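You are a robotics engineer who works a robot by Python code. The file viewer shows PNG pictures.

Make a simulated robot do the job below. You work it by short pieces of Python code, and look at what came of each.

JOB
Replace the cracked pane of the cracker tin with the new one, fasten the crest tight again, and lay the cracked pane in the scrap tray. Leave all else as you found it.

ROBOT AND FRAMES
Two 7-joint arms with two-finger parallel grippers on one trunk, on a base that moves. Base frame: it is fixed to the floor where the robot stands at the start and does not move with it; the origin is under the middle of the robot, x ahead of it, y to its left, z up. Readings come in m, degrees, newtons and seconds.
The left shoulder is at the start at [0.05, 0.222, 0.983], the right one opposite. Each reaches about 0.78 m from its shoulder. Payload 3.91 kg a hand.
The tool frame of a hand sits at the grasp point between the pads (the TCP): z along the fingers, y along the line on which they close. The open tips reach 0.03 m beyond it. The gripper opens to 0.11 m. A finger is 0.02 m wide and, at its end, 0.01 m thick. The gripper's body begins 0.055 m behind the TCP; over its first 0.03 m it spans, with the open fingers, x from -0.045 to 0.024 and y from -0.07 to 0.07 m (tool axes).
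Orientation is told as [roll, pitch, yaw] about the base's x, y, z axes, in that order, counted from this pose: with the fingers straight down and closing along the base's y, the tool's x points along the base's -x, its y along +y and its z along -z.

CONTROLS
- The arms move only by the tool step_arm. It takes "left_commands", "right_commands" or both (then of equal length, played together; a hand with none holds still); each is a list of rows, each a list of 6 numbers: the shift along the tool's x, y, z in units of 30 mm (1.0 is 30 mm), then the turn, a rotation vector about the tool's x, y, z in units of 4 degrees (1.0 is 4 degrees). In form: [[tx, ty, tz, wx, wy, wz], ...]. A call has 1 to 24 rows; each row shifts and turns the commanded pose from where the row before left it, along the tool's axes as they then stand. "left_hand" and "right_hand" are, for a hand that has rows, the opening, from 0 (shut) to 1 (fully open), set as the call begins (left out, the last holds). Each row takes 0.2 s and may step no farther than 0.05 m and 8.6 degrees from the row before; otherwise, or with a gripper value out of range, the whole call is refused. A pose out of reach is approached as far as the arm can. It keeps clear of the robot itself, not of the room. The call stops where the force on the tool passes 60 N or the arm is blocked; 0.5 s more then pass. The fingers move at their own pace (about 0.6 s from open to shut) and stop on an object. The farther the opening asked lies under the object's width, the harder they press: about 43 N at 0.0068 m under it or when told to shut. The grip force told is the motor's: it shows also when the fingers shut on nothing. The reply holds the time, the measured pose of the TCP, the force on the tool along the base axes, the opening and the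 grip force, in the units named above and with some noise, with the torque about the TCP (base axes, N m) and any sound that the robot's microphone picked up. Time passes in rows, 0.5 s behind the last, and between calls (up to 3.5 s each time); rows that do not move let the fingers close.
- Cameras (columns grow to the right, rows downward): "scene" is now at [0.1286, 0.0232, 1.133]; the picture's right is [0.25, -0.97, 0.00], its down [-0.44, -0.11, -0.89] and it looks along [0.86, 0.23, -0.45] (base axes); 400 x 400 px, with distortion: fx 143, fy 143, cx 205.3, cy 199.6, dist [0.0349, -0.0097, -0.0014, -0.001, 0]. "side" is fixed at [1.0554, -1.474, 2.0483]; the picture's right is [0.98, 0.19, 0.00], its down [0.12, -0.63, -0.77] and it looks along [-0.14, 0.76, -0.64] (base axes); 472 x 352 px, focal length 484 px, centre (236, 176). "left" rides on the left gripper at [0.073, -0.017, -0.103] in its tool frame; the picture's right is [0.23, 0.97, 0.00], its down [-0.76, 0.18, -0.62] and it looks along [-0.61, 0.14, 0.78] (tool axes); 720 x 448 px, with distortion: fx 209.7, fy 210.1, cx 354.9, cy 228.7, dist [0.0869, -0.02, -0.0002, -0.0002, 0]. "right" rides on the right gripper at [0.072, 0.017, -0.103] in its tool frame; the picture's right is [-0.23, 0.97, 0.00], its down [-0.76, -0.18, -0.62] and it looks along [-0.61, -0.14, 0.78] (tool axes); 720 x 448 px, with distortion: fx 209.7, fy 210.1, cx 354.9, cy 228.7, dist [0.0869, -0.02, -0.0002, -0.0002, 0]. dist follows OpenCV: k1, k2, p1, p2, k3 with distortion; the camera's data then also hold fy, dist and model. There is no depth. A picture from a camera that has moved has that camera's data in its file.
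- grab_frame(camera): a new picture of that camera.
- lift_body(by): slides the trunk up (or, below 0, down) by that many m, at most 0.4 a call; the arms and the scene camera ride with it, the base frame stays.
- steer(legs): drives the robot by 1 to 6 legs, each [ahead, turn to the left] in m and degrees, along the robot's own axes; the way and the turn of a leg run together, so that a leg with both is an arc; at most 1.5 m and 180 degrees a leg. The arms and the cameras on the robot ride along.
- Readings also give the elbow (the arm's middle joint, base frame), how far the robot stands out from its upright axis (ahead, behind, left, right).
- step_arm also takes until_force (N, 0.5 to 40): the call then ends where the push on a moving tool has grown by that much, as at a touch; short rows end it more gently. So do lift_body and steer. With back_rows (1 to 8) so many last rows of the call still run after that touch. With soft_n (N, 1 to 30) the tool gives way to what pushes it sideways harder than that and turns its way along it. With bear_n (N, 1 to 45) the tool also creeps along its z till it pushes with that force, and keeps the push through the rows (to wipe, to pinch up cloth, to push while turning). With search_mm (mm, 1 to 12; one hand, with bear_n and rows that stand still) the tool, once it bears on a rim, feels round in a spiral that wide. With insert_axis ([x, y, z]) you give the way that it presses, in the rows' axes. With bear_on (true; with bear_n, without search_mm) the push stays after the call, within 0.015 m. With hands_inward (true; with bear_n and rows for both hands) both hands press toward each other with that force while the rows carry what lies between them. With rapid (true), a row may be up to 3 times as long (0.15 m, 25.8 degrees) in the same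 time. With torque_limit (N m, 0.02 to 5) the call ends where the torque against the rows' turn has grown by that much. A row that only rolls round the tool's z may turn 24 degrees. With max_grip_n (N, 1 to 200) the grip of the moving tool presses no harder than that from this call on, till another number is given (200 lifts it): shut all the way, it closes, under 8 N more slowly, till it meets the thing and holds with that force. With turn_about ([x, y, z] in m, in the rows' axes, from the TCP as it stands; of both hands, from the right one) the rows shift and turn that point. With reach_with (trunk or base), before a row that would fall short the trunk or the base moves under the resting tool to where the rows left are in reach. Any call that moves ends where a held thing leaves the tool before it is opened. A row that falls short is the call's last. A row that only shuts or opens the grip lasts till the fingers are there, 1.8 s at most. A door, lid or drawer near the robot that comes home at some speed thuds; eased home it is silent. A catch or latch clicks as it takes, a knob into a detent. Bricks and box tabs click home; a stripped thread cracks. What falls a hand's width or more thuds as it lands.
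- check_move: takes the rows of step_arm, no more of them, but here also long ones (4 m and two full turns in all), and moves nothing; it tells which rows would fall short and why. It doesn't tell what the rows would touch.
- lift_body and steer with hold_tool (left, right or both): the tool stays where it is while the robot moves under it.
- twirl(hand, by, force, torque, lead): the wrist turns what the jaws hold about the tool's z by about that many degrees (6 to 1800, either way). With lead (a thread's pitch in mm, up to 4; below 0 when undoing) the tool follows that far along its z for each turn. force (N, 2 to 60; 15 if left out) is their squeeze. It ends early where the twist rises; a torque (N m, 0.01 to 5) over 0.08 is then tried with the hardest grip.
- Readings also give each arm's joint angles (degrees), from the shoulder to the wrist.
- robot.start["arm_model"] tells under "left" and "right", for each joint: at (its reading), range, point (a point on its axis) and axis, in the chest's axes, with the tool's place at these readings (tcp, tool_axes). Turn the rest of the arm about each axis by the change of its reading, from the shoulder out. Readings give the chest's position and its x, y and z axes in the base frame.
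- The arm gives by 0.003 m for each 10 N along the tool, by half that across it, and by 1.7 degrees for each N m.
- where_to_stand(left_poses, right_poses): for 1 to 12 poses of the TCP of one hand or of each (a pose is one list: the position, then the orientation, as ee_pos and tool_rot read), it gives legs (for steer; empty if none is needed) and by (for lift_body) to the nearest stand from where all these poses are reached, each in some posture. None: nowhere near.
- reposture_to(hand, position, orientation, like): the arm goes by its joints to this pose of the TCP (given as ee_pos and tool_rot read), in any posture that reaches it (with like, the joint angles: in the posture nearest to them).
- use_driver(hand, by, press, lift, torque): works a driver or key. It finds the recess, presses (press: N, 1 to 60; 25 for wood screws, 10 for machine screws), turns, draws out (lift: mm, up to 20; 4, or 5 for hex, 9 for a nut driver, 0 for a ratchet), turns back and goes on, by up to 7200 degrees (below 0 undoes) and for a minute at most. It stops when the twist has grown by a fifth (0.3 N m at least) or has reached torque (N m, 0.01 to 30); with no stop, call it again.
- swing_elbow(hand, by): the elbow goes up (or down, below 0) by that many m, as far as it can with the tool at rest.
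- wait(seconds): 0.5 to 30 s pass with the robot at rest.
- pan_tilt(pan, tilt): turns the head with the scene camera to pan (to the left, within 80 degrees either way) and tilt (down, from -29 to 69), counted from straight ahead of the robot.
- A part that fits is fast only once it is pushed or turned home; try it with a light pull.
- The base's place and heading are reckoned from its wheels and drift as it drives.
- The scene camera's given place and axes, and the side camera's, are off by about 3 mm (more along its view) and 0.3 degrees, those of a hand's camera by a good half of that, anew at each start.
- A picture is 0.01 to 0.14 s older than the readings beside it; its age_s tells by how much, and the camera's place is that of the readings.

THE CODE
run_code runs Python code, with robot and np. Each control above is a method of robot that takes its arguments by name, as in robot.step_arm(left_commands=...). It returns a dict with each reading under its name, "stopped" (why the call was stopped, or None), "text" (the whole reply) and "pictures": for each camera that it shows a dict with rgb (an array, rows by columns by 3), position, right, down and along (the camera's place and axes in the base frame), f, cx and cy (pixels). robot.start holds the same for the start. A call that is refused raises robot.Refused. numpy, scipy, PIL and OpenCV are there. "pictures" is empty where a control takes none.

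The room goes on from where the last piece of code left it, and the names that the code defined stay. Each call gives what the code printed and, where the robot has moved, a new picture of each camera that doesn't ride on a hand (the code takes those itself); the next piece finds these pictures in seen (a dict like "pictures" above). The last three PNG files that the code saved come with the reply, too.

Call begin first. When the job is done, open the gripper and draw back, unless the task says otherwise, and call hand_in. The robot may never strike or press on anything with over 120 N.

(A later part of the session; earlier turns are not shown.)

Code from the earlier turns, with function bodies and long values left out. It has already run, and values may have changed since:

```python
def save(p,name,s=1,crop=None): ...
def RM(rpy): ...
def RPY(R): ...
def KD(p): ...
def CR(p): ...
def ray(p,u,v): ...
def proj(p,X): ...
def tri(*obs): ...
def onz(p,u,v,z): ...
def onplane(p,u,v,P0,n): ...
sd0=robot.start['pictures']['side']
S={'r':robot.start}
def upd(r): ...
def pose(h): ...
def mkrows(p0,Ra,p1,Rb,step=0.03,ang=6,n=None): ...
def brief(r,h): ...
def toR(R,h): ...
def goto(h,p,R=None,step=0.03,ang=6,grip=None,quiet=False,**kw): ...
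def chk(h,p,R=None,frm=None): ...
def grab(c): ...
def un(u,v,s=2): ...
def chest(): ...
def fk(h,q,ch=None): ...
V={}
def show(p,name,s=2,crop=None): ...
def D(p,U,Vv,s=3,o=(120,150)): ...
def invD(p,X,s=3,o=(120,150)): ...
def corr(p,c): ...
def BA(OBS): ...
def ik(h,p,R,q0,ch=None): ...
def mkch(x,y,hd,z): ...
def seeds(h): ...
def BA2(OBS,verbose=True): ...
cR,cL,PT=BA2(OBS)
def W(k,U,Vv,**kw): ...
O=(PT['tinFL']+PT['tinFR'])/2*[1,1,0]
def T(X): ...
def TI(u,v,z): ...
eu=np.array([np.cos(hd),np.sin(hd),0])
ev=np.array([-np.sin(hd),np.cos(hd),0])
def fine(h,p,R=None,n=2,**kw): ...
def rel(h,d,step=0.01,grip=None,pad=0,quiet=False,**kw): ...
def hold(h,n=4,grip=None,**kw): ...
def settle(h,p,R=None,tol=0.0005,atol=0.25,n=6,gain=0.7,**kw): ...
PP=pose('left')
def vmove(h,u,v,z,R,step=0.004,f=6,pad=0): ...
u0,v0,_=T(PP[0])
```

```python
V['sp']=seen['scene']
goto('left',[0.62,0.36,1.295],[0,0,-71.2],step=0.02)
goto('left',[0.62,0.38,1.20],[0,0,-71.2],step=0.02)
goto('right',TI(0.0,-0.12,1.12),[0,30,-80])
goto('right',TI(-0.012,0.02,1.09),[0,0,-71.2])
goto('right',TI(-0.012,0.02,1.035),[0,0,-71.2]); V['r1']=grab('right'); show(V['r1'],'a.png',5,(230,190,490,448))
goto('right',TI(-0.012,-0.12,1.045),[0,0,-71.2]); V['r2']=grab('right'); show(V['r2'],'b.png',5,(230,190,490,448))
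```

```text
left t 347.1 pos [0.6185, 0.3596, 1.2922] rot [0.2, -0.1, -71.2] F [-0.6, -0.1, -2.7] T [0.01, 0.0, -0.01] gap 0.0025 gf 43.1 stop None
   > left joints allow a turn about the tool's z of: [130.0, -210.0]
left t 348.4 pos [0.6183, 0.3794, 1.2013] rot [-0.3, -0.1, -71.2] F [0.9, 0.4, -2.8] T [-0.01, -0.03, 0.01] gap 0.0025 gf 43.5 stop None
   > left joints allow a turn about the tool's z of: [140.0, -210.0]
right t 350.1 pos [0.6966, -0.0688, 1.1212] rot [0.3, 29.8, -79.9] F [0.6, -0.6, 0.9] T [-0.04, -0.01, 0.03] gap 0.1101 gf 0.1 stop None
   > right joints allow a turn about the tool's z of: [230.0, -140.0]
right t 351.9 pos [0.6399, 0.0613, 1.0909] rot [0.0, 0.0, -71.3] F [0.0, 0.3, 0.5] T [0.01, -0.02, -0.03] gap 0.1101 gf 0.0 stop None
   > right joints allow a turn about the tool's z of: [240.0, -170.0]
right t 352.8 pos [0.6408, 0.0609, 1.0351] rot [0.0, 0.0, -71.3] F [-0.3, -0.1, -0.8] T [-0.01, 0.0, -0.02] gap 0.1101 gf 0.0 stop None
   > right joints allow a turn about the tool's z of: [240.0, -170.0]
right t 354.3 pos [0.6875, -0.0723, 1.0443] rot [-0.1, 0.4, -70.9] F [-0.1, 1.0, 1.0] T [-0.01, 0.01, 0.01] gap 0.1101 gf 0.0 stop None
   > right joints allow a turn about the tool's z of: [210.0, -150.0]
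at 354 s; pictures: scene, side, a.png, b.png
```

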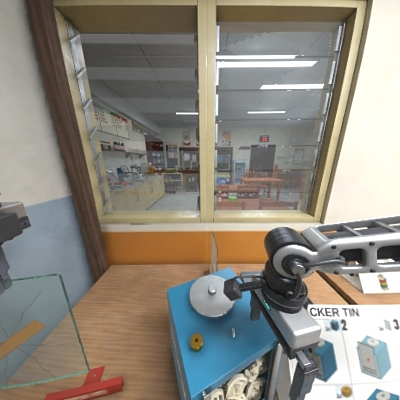

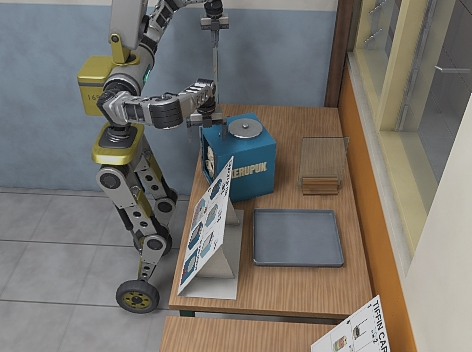

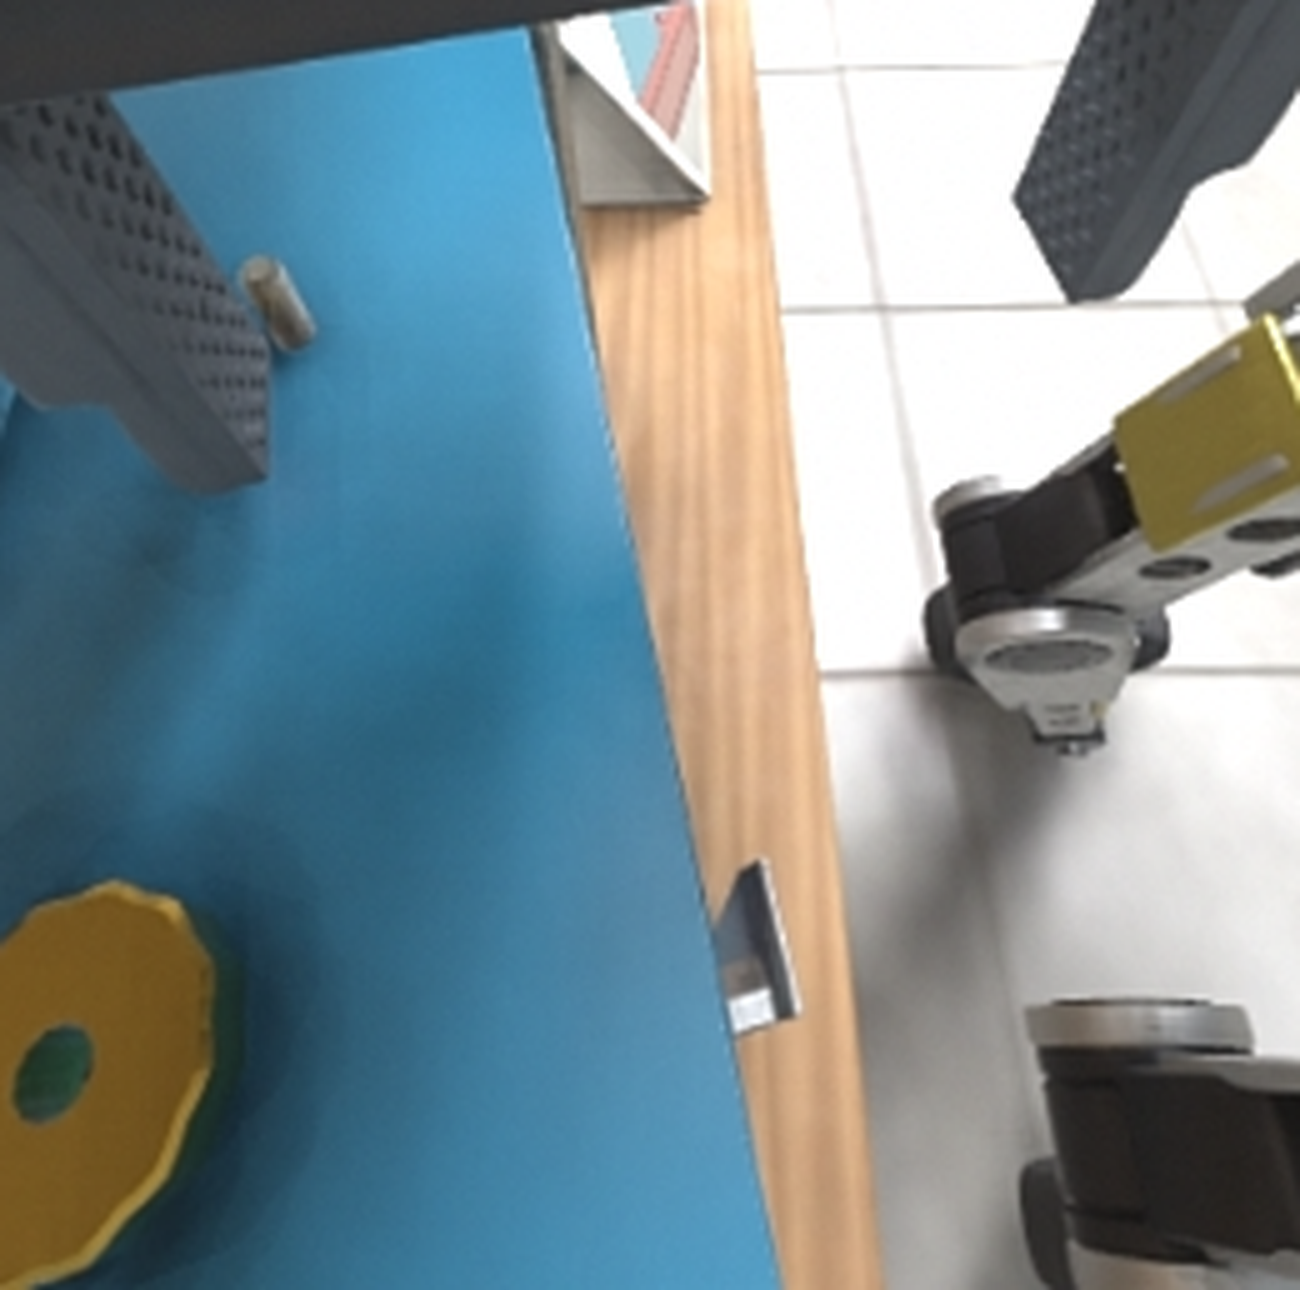

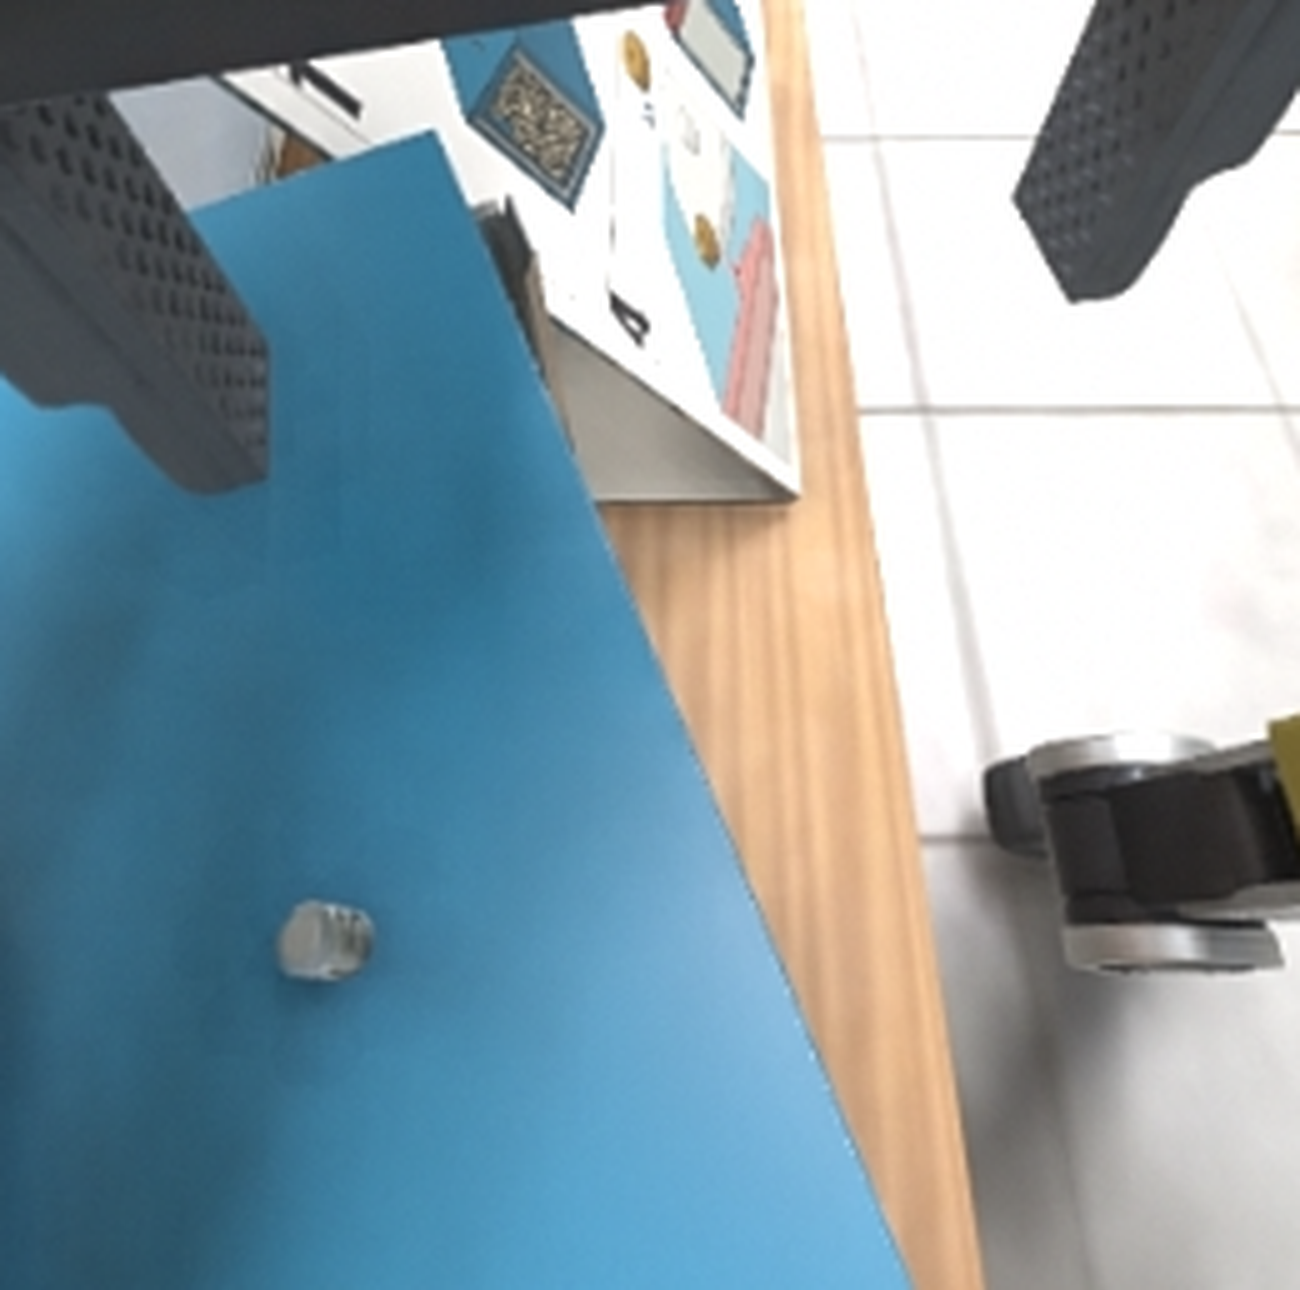

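```python
rel('right',[0,0,0.07],step=0.01)
goto('right',[0.70,0.01,1.14],[0,0,-30],ang=8); V['u1']=grab('right')
goto('right',[0.72,0.0,1.14],[0,0,25],ang=8); V['u2']=grab('right')
show(V['u1'],'a.png',3,(120,150,600,448));show(V['u2'],'b.png',3,(120,150,600,448))
s=grab('side'); save(np.hstack([sd0['rgb'][90:310,160:360],s['rgb'][90:310,160:360]]),'c.png',3.5)
```

```text
right t 356.2 pos [0.686, -0.0707, 1.1132] rot [-0.2, 0.3, -70.9] F [-0.6, 0.0, -0.2] T [-0.02, 0.01, -0.01] gap 0.1101 gf 0.2 stop None
   > right joints allow a turn about the tool's z of: [220.0, -150.0]
   tin: [-0.011  -0.1191  1.1132]
right t 358.0 pos [0.6997, 0.0101, 1.1413] rot [-0.3, 0.0, -29.9] F [-0.2, -0.4, -0.4] T [0.02, -0.01, 0.0] gap 0.1101 gf 0.0 stop None
   > right joints allow a turn about the tool's z of: [270.0, -110.0]
right t 359.9 pos [0.7198, 0.0003, 1.1389] rot [0.1, -0.3, 25.2] F [0.5, 0.3, -0.5] T [0.0, 0.02, 0.02] gap 0.1101 gf 0.2 stop None
   > right joints allow a turn about the tool's z of: [330.0, -50.0]
at 360 s; pictures: scene, side, a.png, b.png, c.png
```

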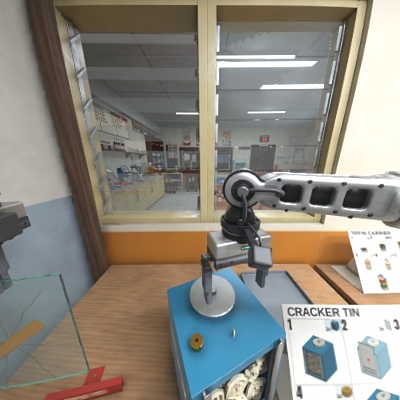

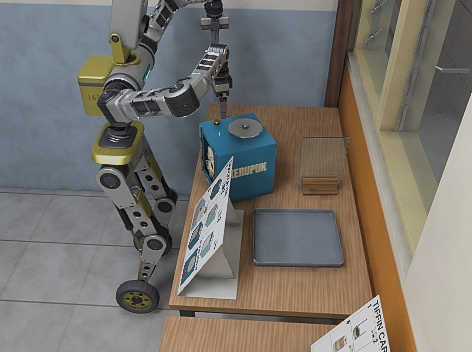

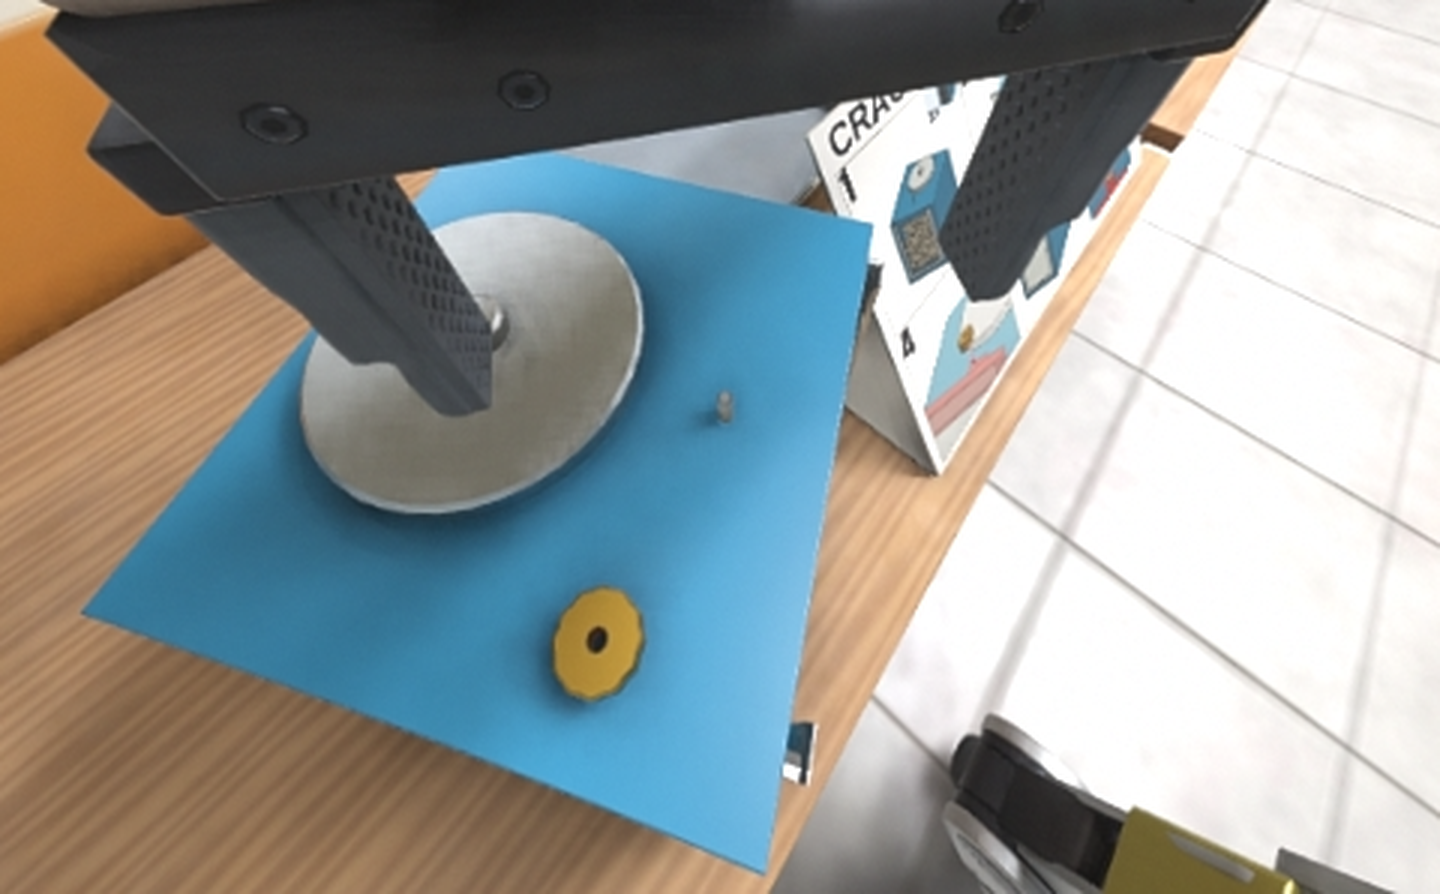

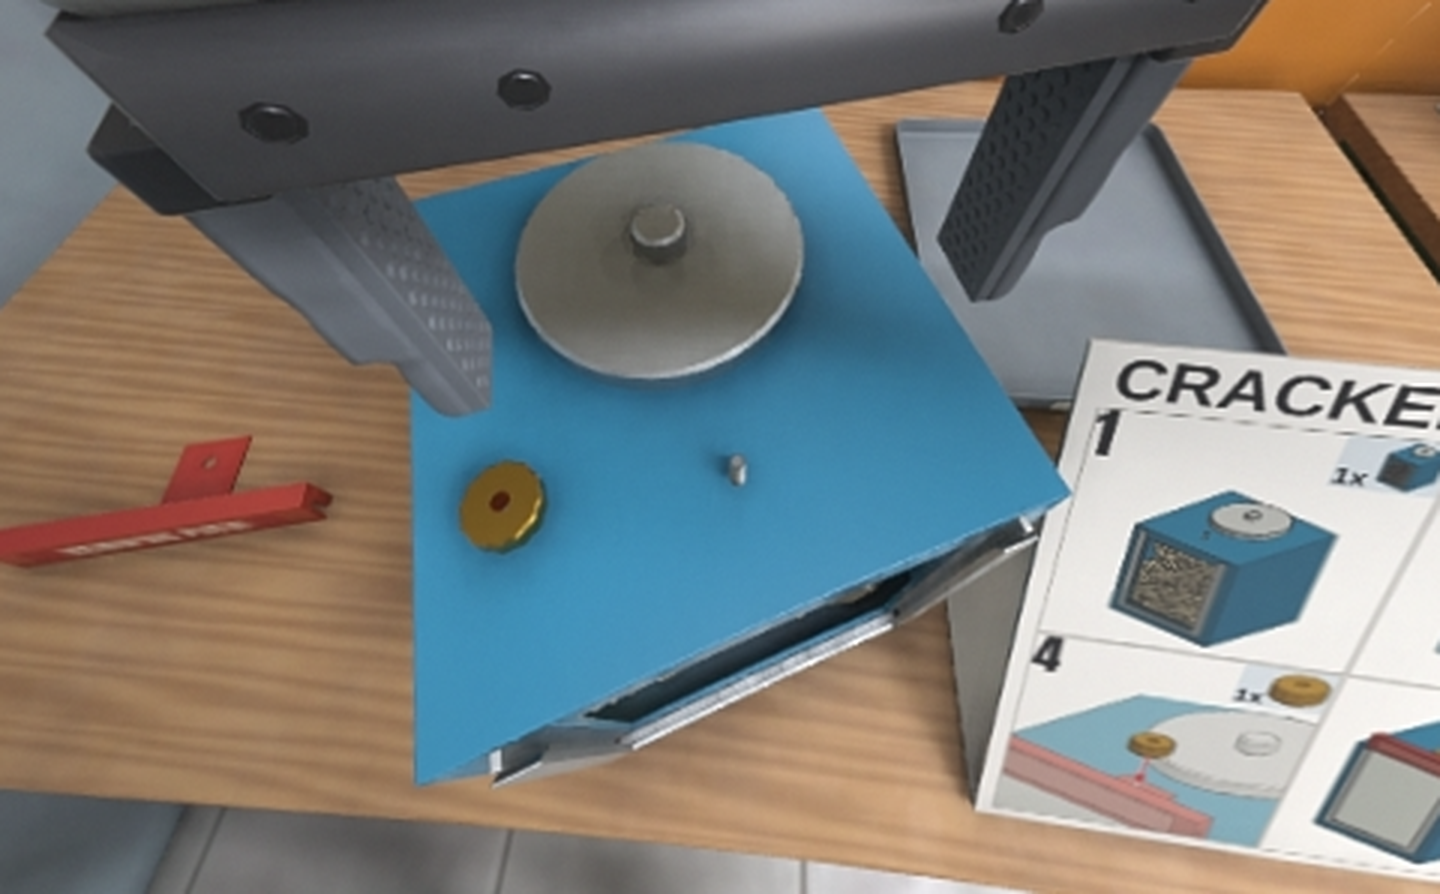

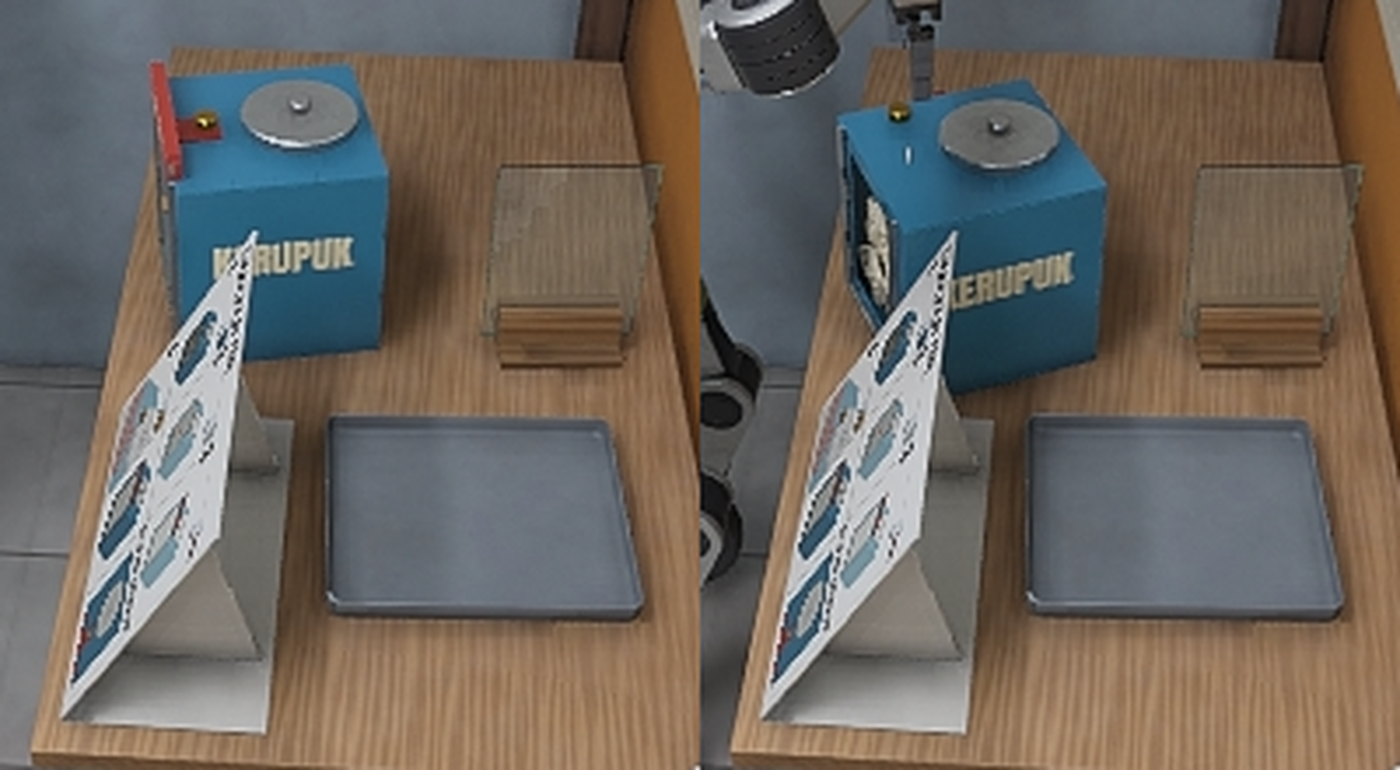

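```python
O0=O.copy(); C0=TI(0.114,0,0); PT0=dict(PT)
Q={}
for nm,a,b in [('FL',(768,874),(416,785)),('FR',(871,224),(1070,492)),('stud',(724,396),(736,460)),('nut',(597,639),(499,501)),('plac',(808,134),(1090,339))]:
    Q[nm],e=tri(W('u1',*a),W('u2',*b)); print(nm,Q[nm],e)
Q['BL']=onz(*W('u1',82,612),0.991);print(Q['BL'])
d=Q['FL']-Q['FR']; h1=np.arctan2(-d[0],d[1]); print(np.degrees(h1),np.linalg.norm(d))
e1=np.array([np.cos(h1),np.sin(h1),0]);e2=np.array([-np.sin(h1),np.cos(h1),0]);O1=(Q['FL']+Q['FR'])/2*[1,1,0]
print('centre',O1+0.114*e1,'was',C0,'nut',(Q['nut']-O1)@e1,(Q['nut']-O1)@e2)
for u in (0.02,0.045,0.07,0.1): print(u,O1+u*e1-0.114*e2,TI(u,-0.114,0))
```

```text
FL [0.6199 0.0716 0.9916] [0.0001, 0.0001]
FR [ 0.7383 -0.1193  0.9943] [0.0002, 0.0002]
stud [ 0.7165 -0.0011  1.0146] [0.0003, 0.0003]
nut [0.6894 0.0755 1.0092] [0.0005, 0.0005]
plac [ 0.7877 -0.1233  1.0186] [0.0004, 0.0004]
[0.8155 0.1906 0.991 ]
31.808017439816055 0.22465230913569526
centre [0.776  0.0362 0.    ] was [0.766  0.0823 0.    ] nut 0.06111800823570786 0.07900064284105507
0.02 [ 0.7562 -0.1102  0.    ] [ 0.7137 -0.0559  0.    ]
0.045 [ 0.7774 -0.097   0.    ] [ 0.7374 -0.0479  0.    ]
0.07 [ 0.7987 -0.0838  0.    ] [ 0.7611 -0.0398  0.    ]
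0.1 [ 0.8242 -0.068   0.    ] [ 0.7895 -0.0301  0.    ]
at 360 s; pictures: none, as the robot has not moved
```

```python
P1=O1+0.095*e1-(0.114+0.022)*e2
Rp=RM([0,8,-58.2])
goto('right',P1+[0,0,1.12],[0,0,-58.2],grip=0.0,ang=8,max_grip_n=10)
goto('right',P1+[0,0,1.07],Rp)
V['u3']=grab('right'); show(V['u3'],'a.png',3,(120,150,600,448))
r=rel('right',[0,0,-0.10],step=0.005,until_force=2.5)
V['u4']=grab('right'); show(V['u4'],'b.png',3,(120,150,600,448))
```

```text
right t 362.5 pos [0.8313, -0.0914, 1.1205] rot [-0.3, 0.3, -58.6] F [0.2, -0.1, -0.2] T [-0.01, -0.03, 0.0] gap 0.071 gf 0.1 stop None
   > right joints allow a turn about the tool's z of: [250.0, -110.0]
right t 363.7 pos [0.8294, -0.0902, 1.0705] rot [0.1, 7.7, -58.0] F [-1.1, -0.2, 0.5] T [-0.02, -0.02, -0.01] gap 0.0529 gf 0.0 stop None
   > right joints allow a turn about the tool's z of: [250.0, -100.0]
right t 369.0 pos [0.8313, -0.0878, 0.9689] rot [-0.2, 7.7, -58.0] F [-0.2, 0.6, 0.8] T [0.0, -0.01, -0.02] gap 0.0 gf 7.9 stop None
   > right joints allow a turn about the tool's z of: [250.0, -100.0]
   tin: [ 0.121  -0.1821  0.9689]
at 369 s; pictures: scene, side, a.png, b.png
```

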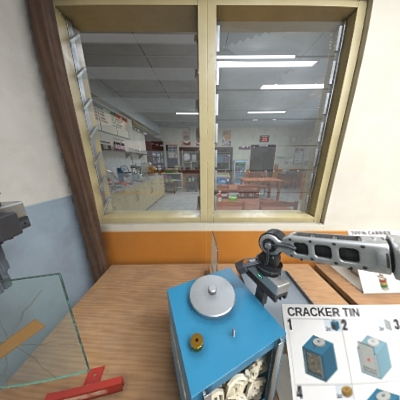

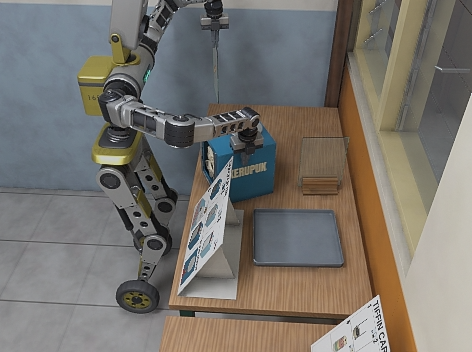

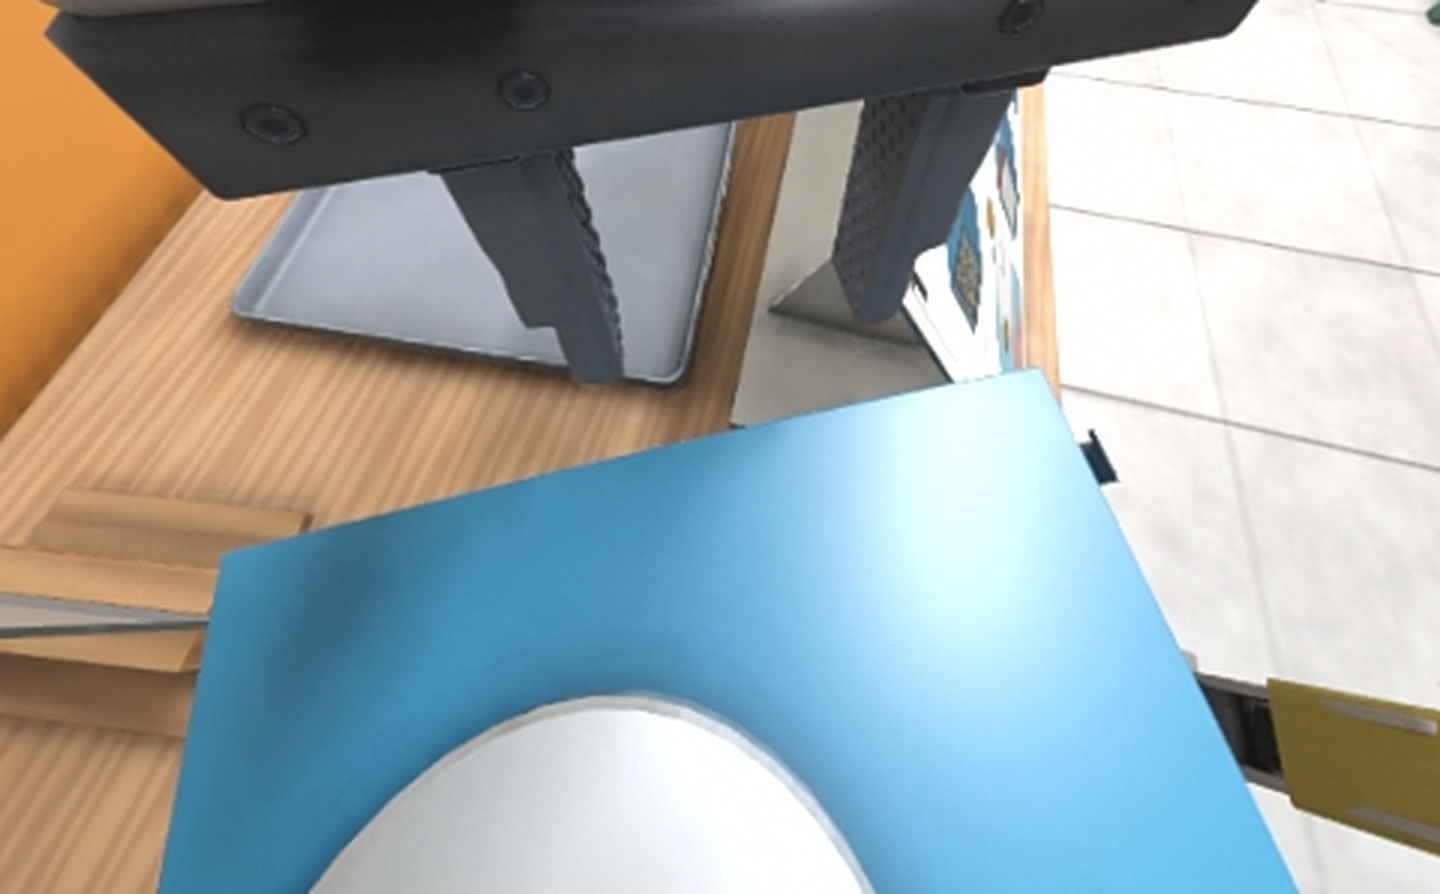

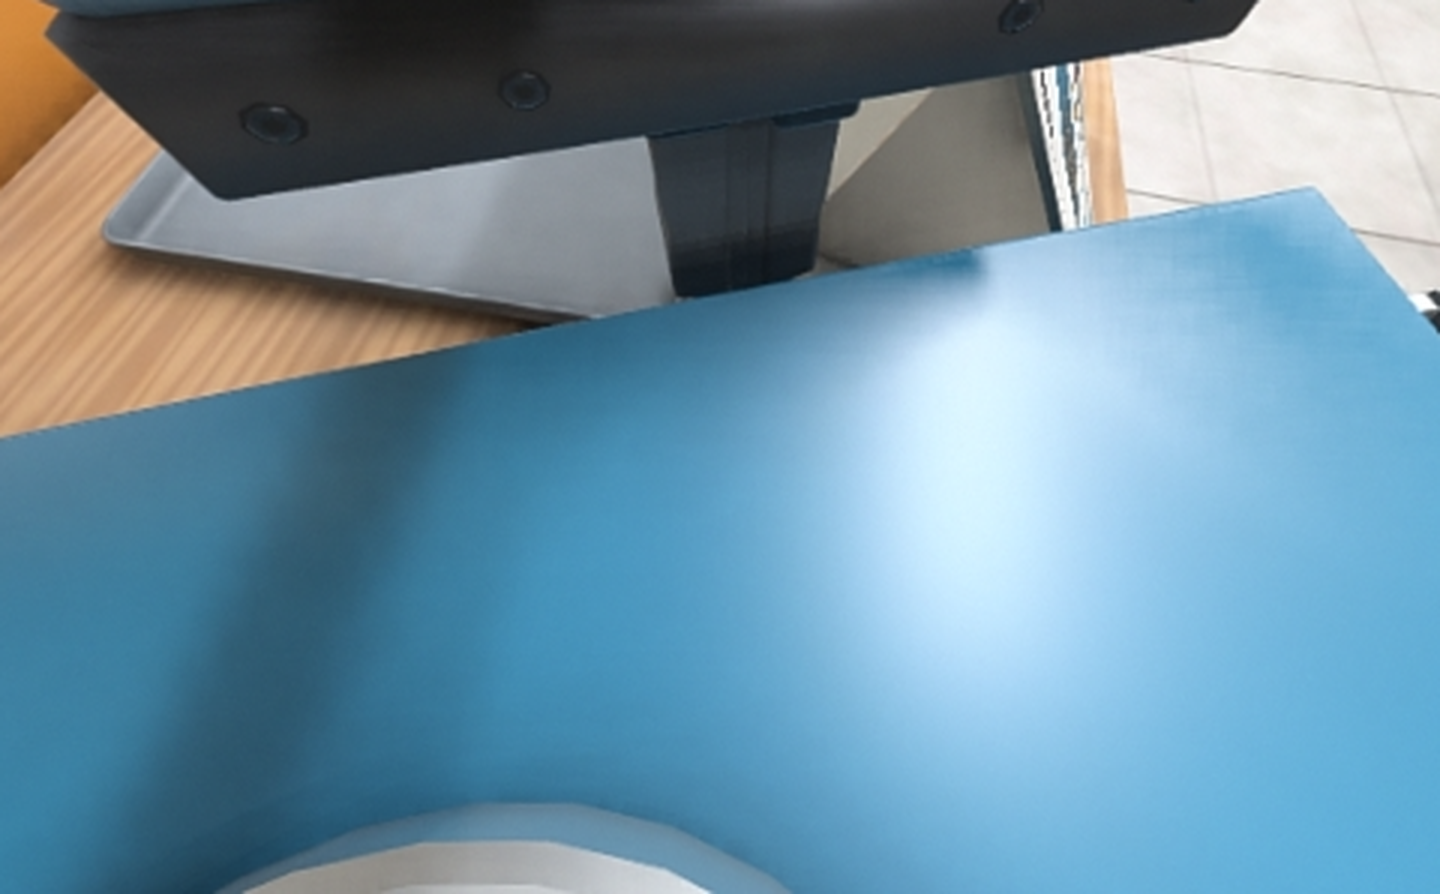

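```python
dd=e2*0.985+e1*0.15
r=rel('right',dd*0.015,step=0.001,until_force=12)
if not r['stopped']: r=rel('right',dd*0.016,step=0.001,until_force=8)
rel('right',-e2*0.008,step=0.002)
rel('right',[0,0,0.16],step=0.015)
V['u5']=grab('right'); show(V['u5'],'b.png',3,(120,150,600,448))
```

```text
right t 372.3 pos [0.8282, -0.0765, 0.9684] rot [0.1, 7.5, -58.3] F [3.0, -3.9, 0.3] T [-0.11, -0.13, 0.0] gap 0.0 gf 7.6 stop None
   > right joints allow a turn about the tool's z of: [250.0, -100.0]
   tin: [ 0.1217 -0.1704  0.9684]
right t 376.0 pos [0.8202, -0.0627, 0.9694] rot [0.0, 7.4, -58.4] F [2.0, -3.2, -1.2] T [0.01, 0.06, 0.0] gap 0.0 gf 7.6 stop None
   > right joints allow a turn about the tool's z of: [250.0, -110.0]
   tin: [ 0.1186 -0.1547  0.9694]
right t 377.4 pos [0.8234, -0.0661, 0.9697] rot [0.0, 7.9, -58.2] F [0.9, -0.1, -0.6] T [0.01, 0.02, 0.01] gap 0.0 gf 7.8 stop None
   > right joints allow a turn about the tool's z of: [250.0, -110.0]
   tin: [ 0.1205 -0.159   0.9697]
right t 380.0 pos [0.8219, -0.0656, 1.1314] rot [0.1, 7.8, -58.3] F [0.1, -0.9, 0.3] T [-0.02, 0.0, 0.01] gap 0.0 gf 8.6 stop None
   > right joints allow a turn about the tool's z of: [250.0, -110.0]
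   tin: [ 0.1193 -0.158   1.1314]
at 380 s; pictures: scene, side, b.png
```

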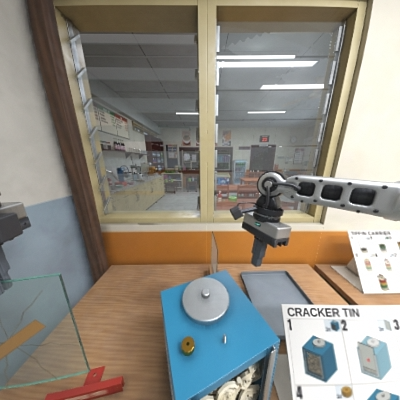

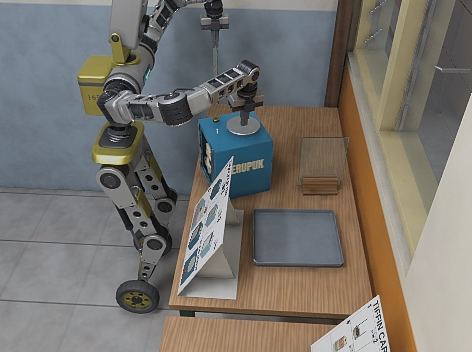

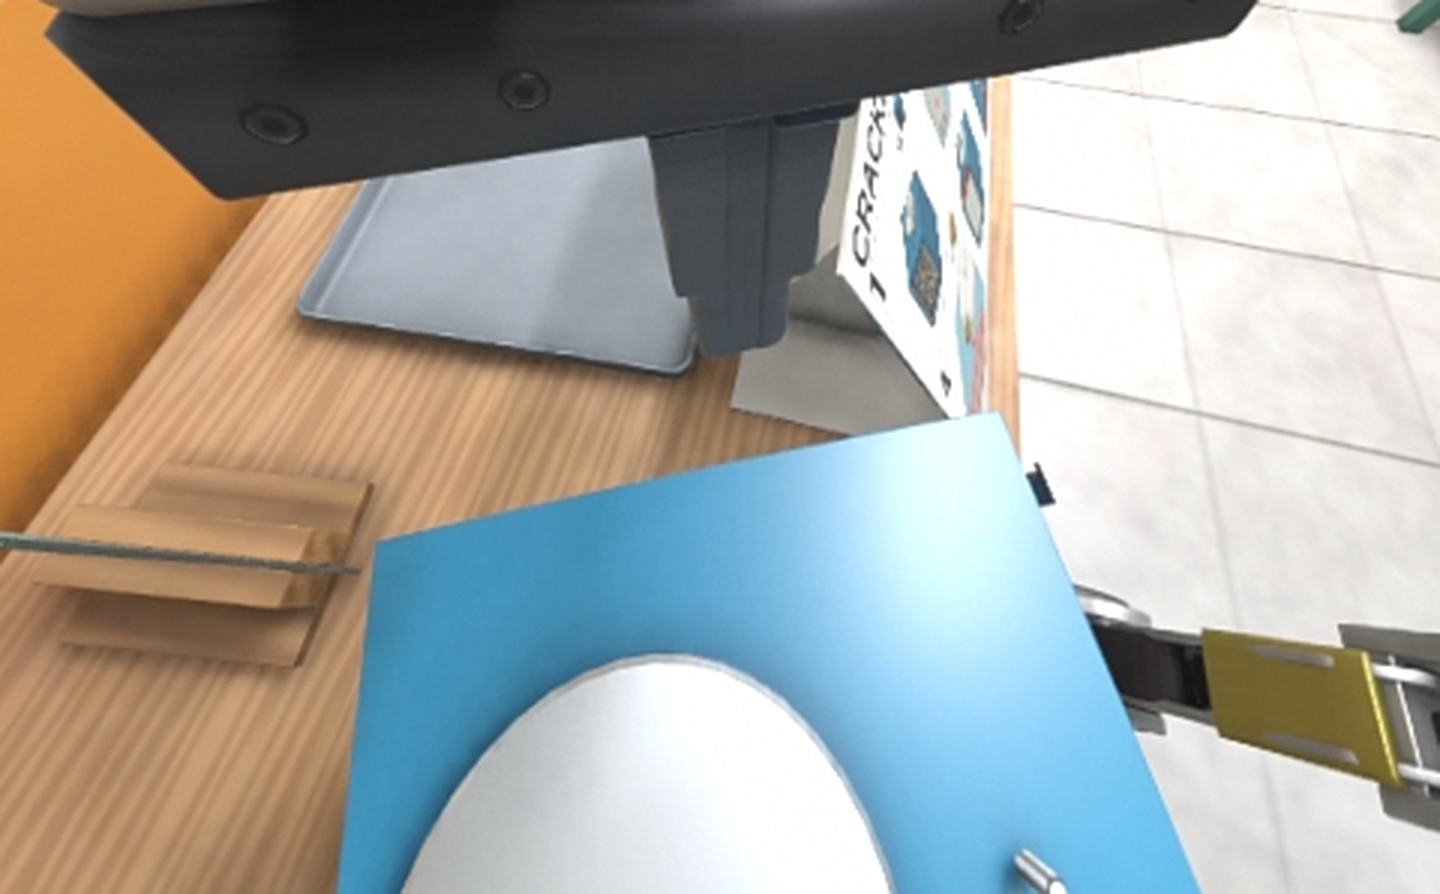

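```python
FR=onz(*W('u5',998,411),0.991);BR=onz(*W('u5',377,543),0.991)
d=BR-FR;h1=np.arctan2(d[1],d[0]);e1=np.array([np.cos(h1),np.sin(h1),0]);e2=np.array([-np.sin(h1),np.cos(h1),0])
O1=(FR+0.114*e2)*[1,1,0]; print(FR,BR,np.degrees(h1),np.linalg.norm(d),'centre',O1+0.114*e1,C0)
P2=O1+0.022*e1-(0.114+0.022)*e2
print(P2,'target contact',TI(0.022,-0.114,0),'now',O1+0.022*e1-0.114*e2)
a=np.array([0.645,-0.149,0.743]);b=np.array([0.7947,-0.130,1.006])
for z in (0.94,0.97,1.0,1.02):
    X=P2+[0,0,z]-e2*(z-0.97)*0.14; t=np.clip((X-a)@(b-a)/((b-a)@(b-a)),0,1); print(z,np.linalg.norm(X-a-t*(b-a)))
```

```text
[ 0.7225 -0.1021  0.991 ] [0.9212 0.0125 0.991 ] 29.97414994206898 0.2293792710774014 centre [0.7643 0.0536 0.    ] [0.766  0.0823 0.    ]
[ 0.7525 -0.1102  0.    ] target contact [ 0.7156 -0.0553  0.    ] now [ 0.7416 -0.0911  0.    ]
0.94 0.028979656852110545
0.97 0.02976907096820548
1.0 0.03644531560264924
1.02 0.04292779695528002
at 380 s; pictures: none, as the robot has not moved
```

```python
goto('right',P2+[0,0,1.13],[0,7,-62]); goto('right',P2+[0,0,1.07],[0,7,-62])
r=rel('right',P2+[0,0,0.974]-pose('right')[0],step=0.005,until_force=2.5)
if not r['stopped']:
    dd=TI(0.022,-0.114,0)-(O1+0.022*e1-0.114*e2); L=np.linalg.norm(dd); dd/=L; print(L,dd)
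    r=rel('right',dd*0.022,step=0.001,until_force=10)
    if not r['stopped']: r=rel('right',dd*(L+0.009-0.022),step=0.0015,until_force=8)
    rel('right',-dd*0.010,step=0.002)
    rel('right',[0,0,0.17],step=0.015)
    V['u6']=grab('right'); show(V['u6'],'b.png',3,(120,150,600,448))
```

```text
right t 381.0 pos [0.7528, -0.1095, 1.1298] rot [0.4, 7.0, -61.8] F [0.7, 0.5, 0.3] T [-0.02, -0.01, 0.01] gap 0.0 gf 7.9 stop None
   > right joints allow a turn about the tool's z of: [240.0, -120.0]
right t 381.9 pos [0.7536, -0.1118, 1.0681] rot [-0.1, 7.2, -61.8] F [0.6, -0.3, 1.3] T [-0.03, 0.0, -0.04] gap 0.0 gf 7.7 stop None
   > right joints allow a turn about the tool's z of: [240.0, -120.0]
right t 386.1 pos [0.7517, -0.1101, 0.9747] rot [-0.3, 7.2, -61.8] F [-0.1, -0.1, 0.8] T [-0.01, -0.02, 0.0] gap 0.0 gf 7.9 stop None
   > right joints allow a turn about the tool's z of: [230.0, -120.0]
   tin: [ 0.0385 -0.1775  0.9747]
0.04422774232889092 [-0.5863  0.8101  0.    ]
right t 390.9 pos [0.7385, -0.0928, 0.975] rot [-0.2, 6.8, -62.0] F [2.6, -2.8, 0.2] T [-0.1, -0.05, -0.01] gap 0.0 gf 8.3 stop None
   > right joints allow a turn about the tool's z of: [220.0, -120.0]
   tin: [ 0.0316 -0.1569  0.975 ]
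right t 395.6 pos [0.7203, -0.0676, 0.9755] rot [-0.3, 6.8, -62.0] F [2.5, -3.7, -0.2] T [-0.13, -0.04, 0.0] gap 0.0 gf 7.7 stop None
   > right joints allow a turn about the tool's z of: [220.0, -130.0]
   tin: [ 0.0225 -0.1272  0.9755]
right t 396.7 pos [0.7255, -0.0735, 0.9744] rot [-0.2, 6.8, -62.1] F [0.7, 0.6, 0.0] T [0.01, -0.02, 0.01] gap 0.0 gf 7.8 stop None
   > right joints allow a turn about the tool's z of: [220.0, -130.0]
   tin: [ 0.0255 -0.1344  0.9744]
right t 399.6 pos [0.7264, -0.0744, 1.1449] rot [-0.2, 6.9, -61.9] F [-0.1, 0.4, -0.7] T [0.0, 0.01, -0.04] gap 0.0 gf 7.5 stop None
   > right joints allow a turn about the tool's z of: [240.0, -130.0]
   tin: [ 0.026  -0.1356  1.1449]
at 400 s; pictures: scene, side, b.png
```

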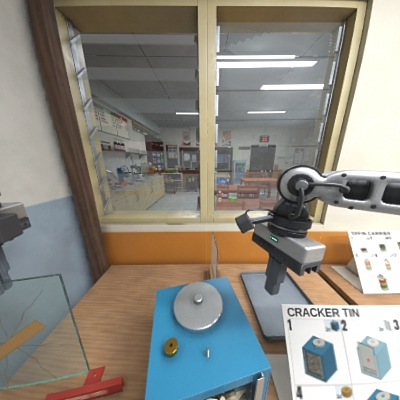

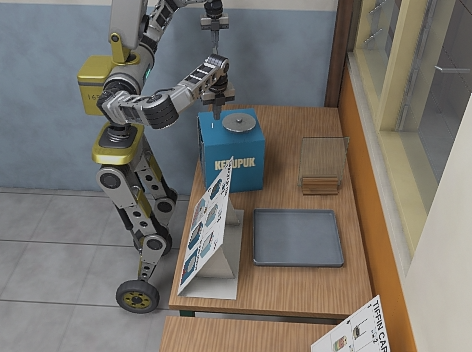

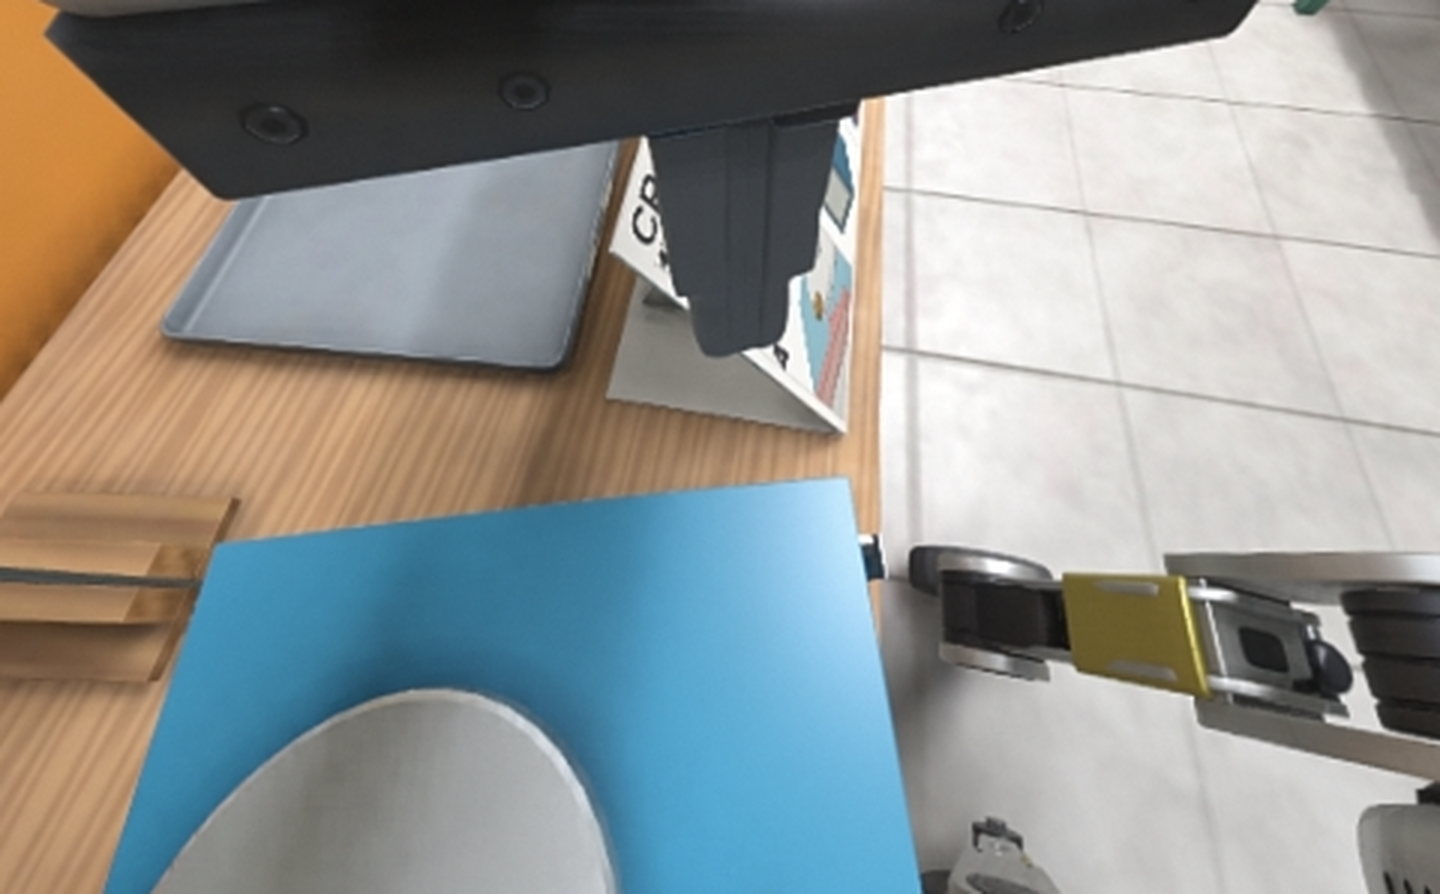

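```python
FR=onz(*W('u6',848,477),0.991);BR=onz(*W('u6',218,546),0.991)
d=BR-FR;h1=np.arctan2(d[1],d[0]);e1=np.array([np.cos(h1),np.sin(h1),0]);e2=np.array([-np.sin(h1),np.cos(h1),0])
O1=(FR+0.114*e2)*[1,1,0]; print(FR,BR,np.degrees(h1),np.linalg.norm(d),'centre',O1+0.114*e1,C0)
```

```text
[ 0.6742 -0.0694  0.991 ] [0.8886 0.0093 0.991 ] 20.156716574915034 0.22838793750984304 centre [0.7419 0.0769 0.    ] [0.766  0.0823 0.    ]
at 400 s; pictures: none, as the robot has not moved
```

```python
P3=O1-0.024*e1
goto('right',P3+[0,0,1.14],[0,0,18.8],grip=0.9,ang=8,max_grip_n=200)
goto('right',P3+[0,0,1.06],[0,0,18.8])
r=rel('right',P3+[0,0,1.004]-pose('right')[0],step=0.004,until_force=2.5)
V['u7']=grab('right'); show(V['u7'],'a.png',3,(120,150,600,448))
if not r['stopped']:
    r=rel('right',e1*0.012,step=0.002,until_force=8)
    r=rel('right',(O0-0.0095*eu+[0,0,1.004])-pose('right')[0],step=0.0012,until_force=10)
    rel('right',-eu*0.012,step=0.003)
    rel('right',[0,0,0.13],step=0.015)
    V['u8']=grab('right'); show(V['u8'],'b.png',3,(120,150,600,448))
```

```text
right t 402.2 pos [0.6143, 0.0291, 1.1422] rot [-0.1, 0.0, 18.8] F [0.5, -0.2, 0.2] T [-0.02, -0.02, 0.01] gap 0.0991 gf 0.2 stop None
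   > right joints allow a turn about the tool's z of: [310.0, -80.0]
right t 403.3 pos [0.6095, 0.0307, 1.0581] rot [-0.1, 0.3, 18.7] F [-0.3, 0.6, -1.0] T [0.02, -0.02, 0.03] gap 0.0991 gf 0.1 stop None
   > right joints allow a turn about the tool's z of: [330.0, -80.0]
right t 406.4 pos [0.6135, 0.0281, 1.0031] rot [-0.1, 0.3, 18.7] F [-0.6, -0.5, 0.6] T [-0.04, 0.03, -0.02] gap 0.0991 gf 0.0 stop None
   > right joints allow a turn about the tool's z of: [260.0, -80.0]
   tin: [-0.0478 -0.0022  1.0031]
right t 408.0 pos [0.6249, 0.0337, 1.0041] rot [0.1, 0.4, 18.9] F [-2.1, 0.7, 0.2] T [0.0, 0.04, 0.12] gap 0.0992 gf 1.0 stop None
   > right joints allow a turn about the tool's z of: [330.0, -80.0]
   tin: [-0.0352 -0.0005  1.0041]
right t 412.7 pos [0.6501, 0.0401, 1.0037] rot [-0.1, 0.4, 18.8] F [-4.3, -1.7, 2.6] T [0.05, 0.07, 0.1] gap 0.0991 gf 0.1 stop None
   > right joints allow a turn about the tool's z of: [270.0, -70.0]
   tin: [-0.0093 -0.0026  1.0037]
right t 414.0 pos [0.6389, 0.0382, 1.0045] rot [0.0, 0.2, 18.7] F [0.1, -0.4, 1.0] T [-0.01, 0.0, -0.03] gap 0.0991 gf 0.0 stop None
   > right joints allow a turn about the tool's z of: [320.0, -80.0]
   tin: [-0.0205 -0.0008  1.0045]
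right t 416.4 pos [0.6388, 0.0367, 1.1334] rot [0.0, 0.2, 18.7] F [-0.1, -0.2, 0.0] T [0.0, 0.03, 0.01] gap 0.0991 gf 0.0 stop None
   > right joints allow a turn about the tool's z of: [320.0, -80.0]
   tin: [-0.0211 -0.0022  1.1334]
at 416 s; pictures: scene, side, a.png, b.png
```

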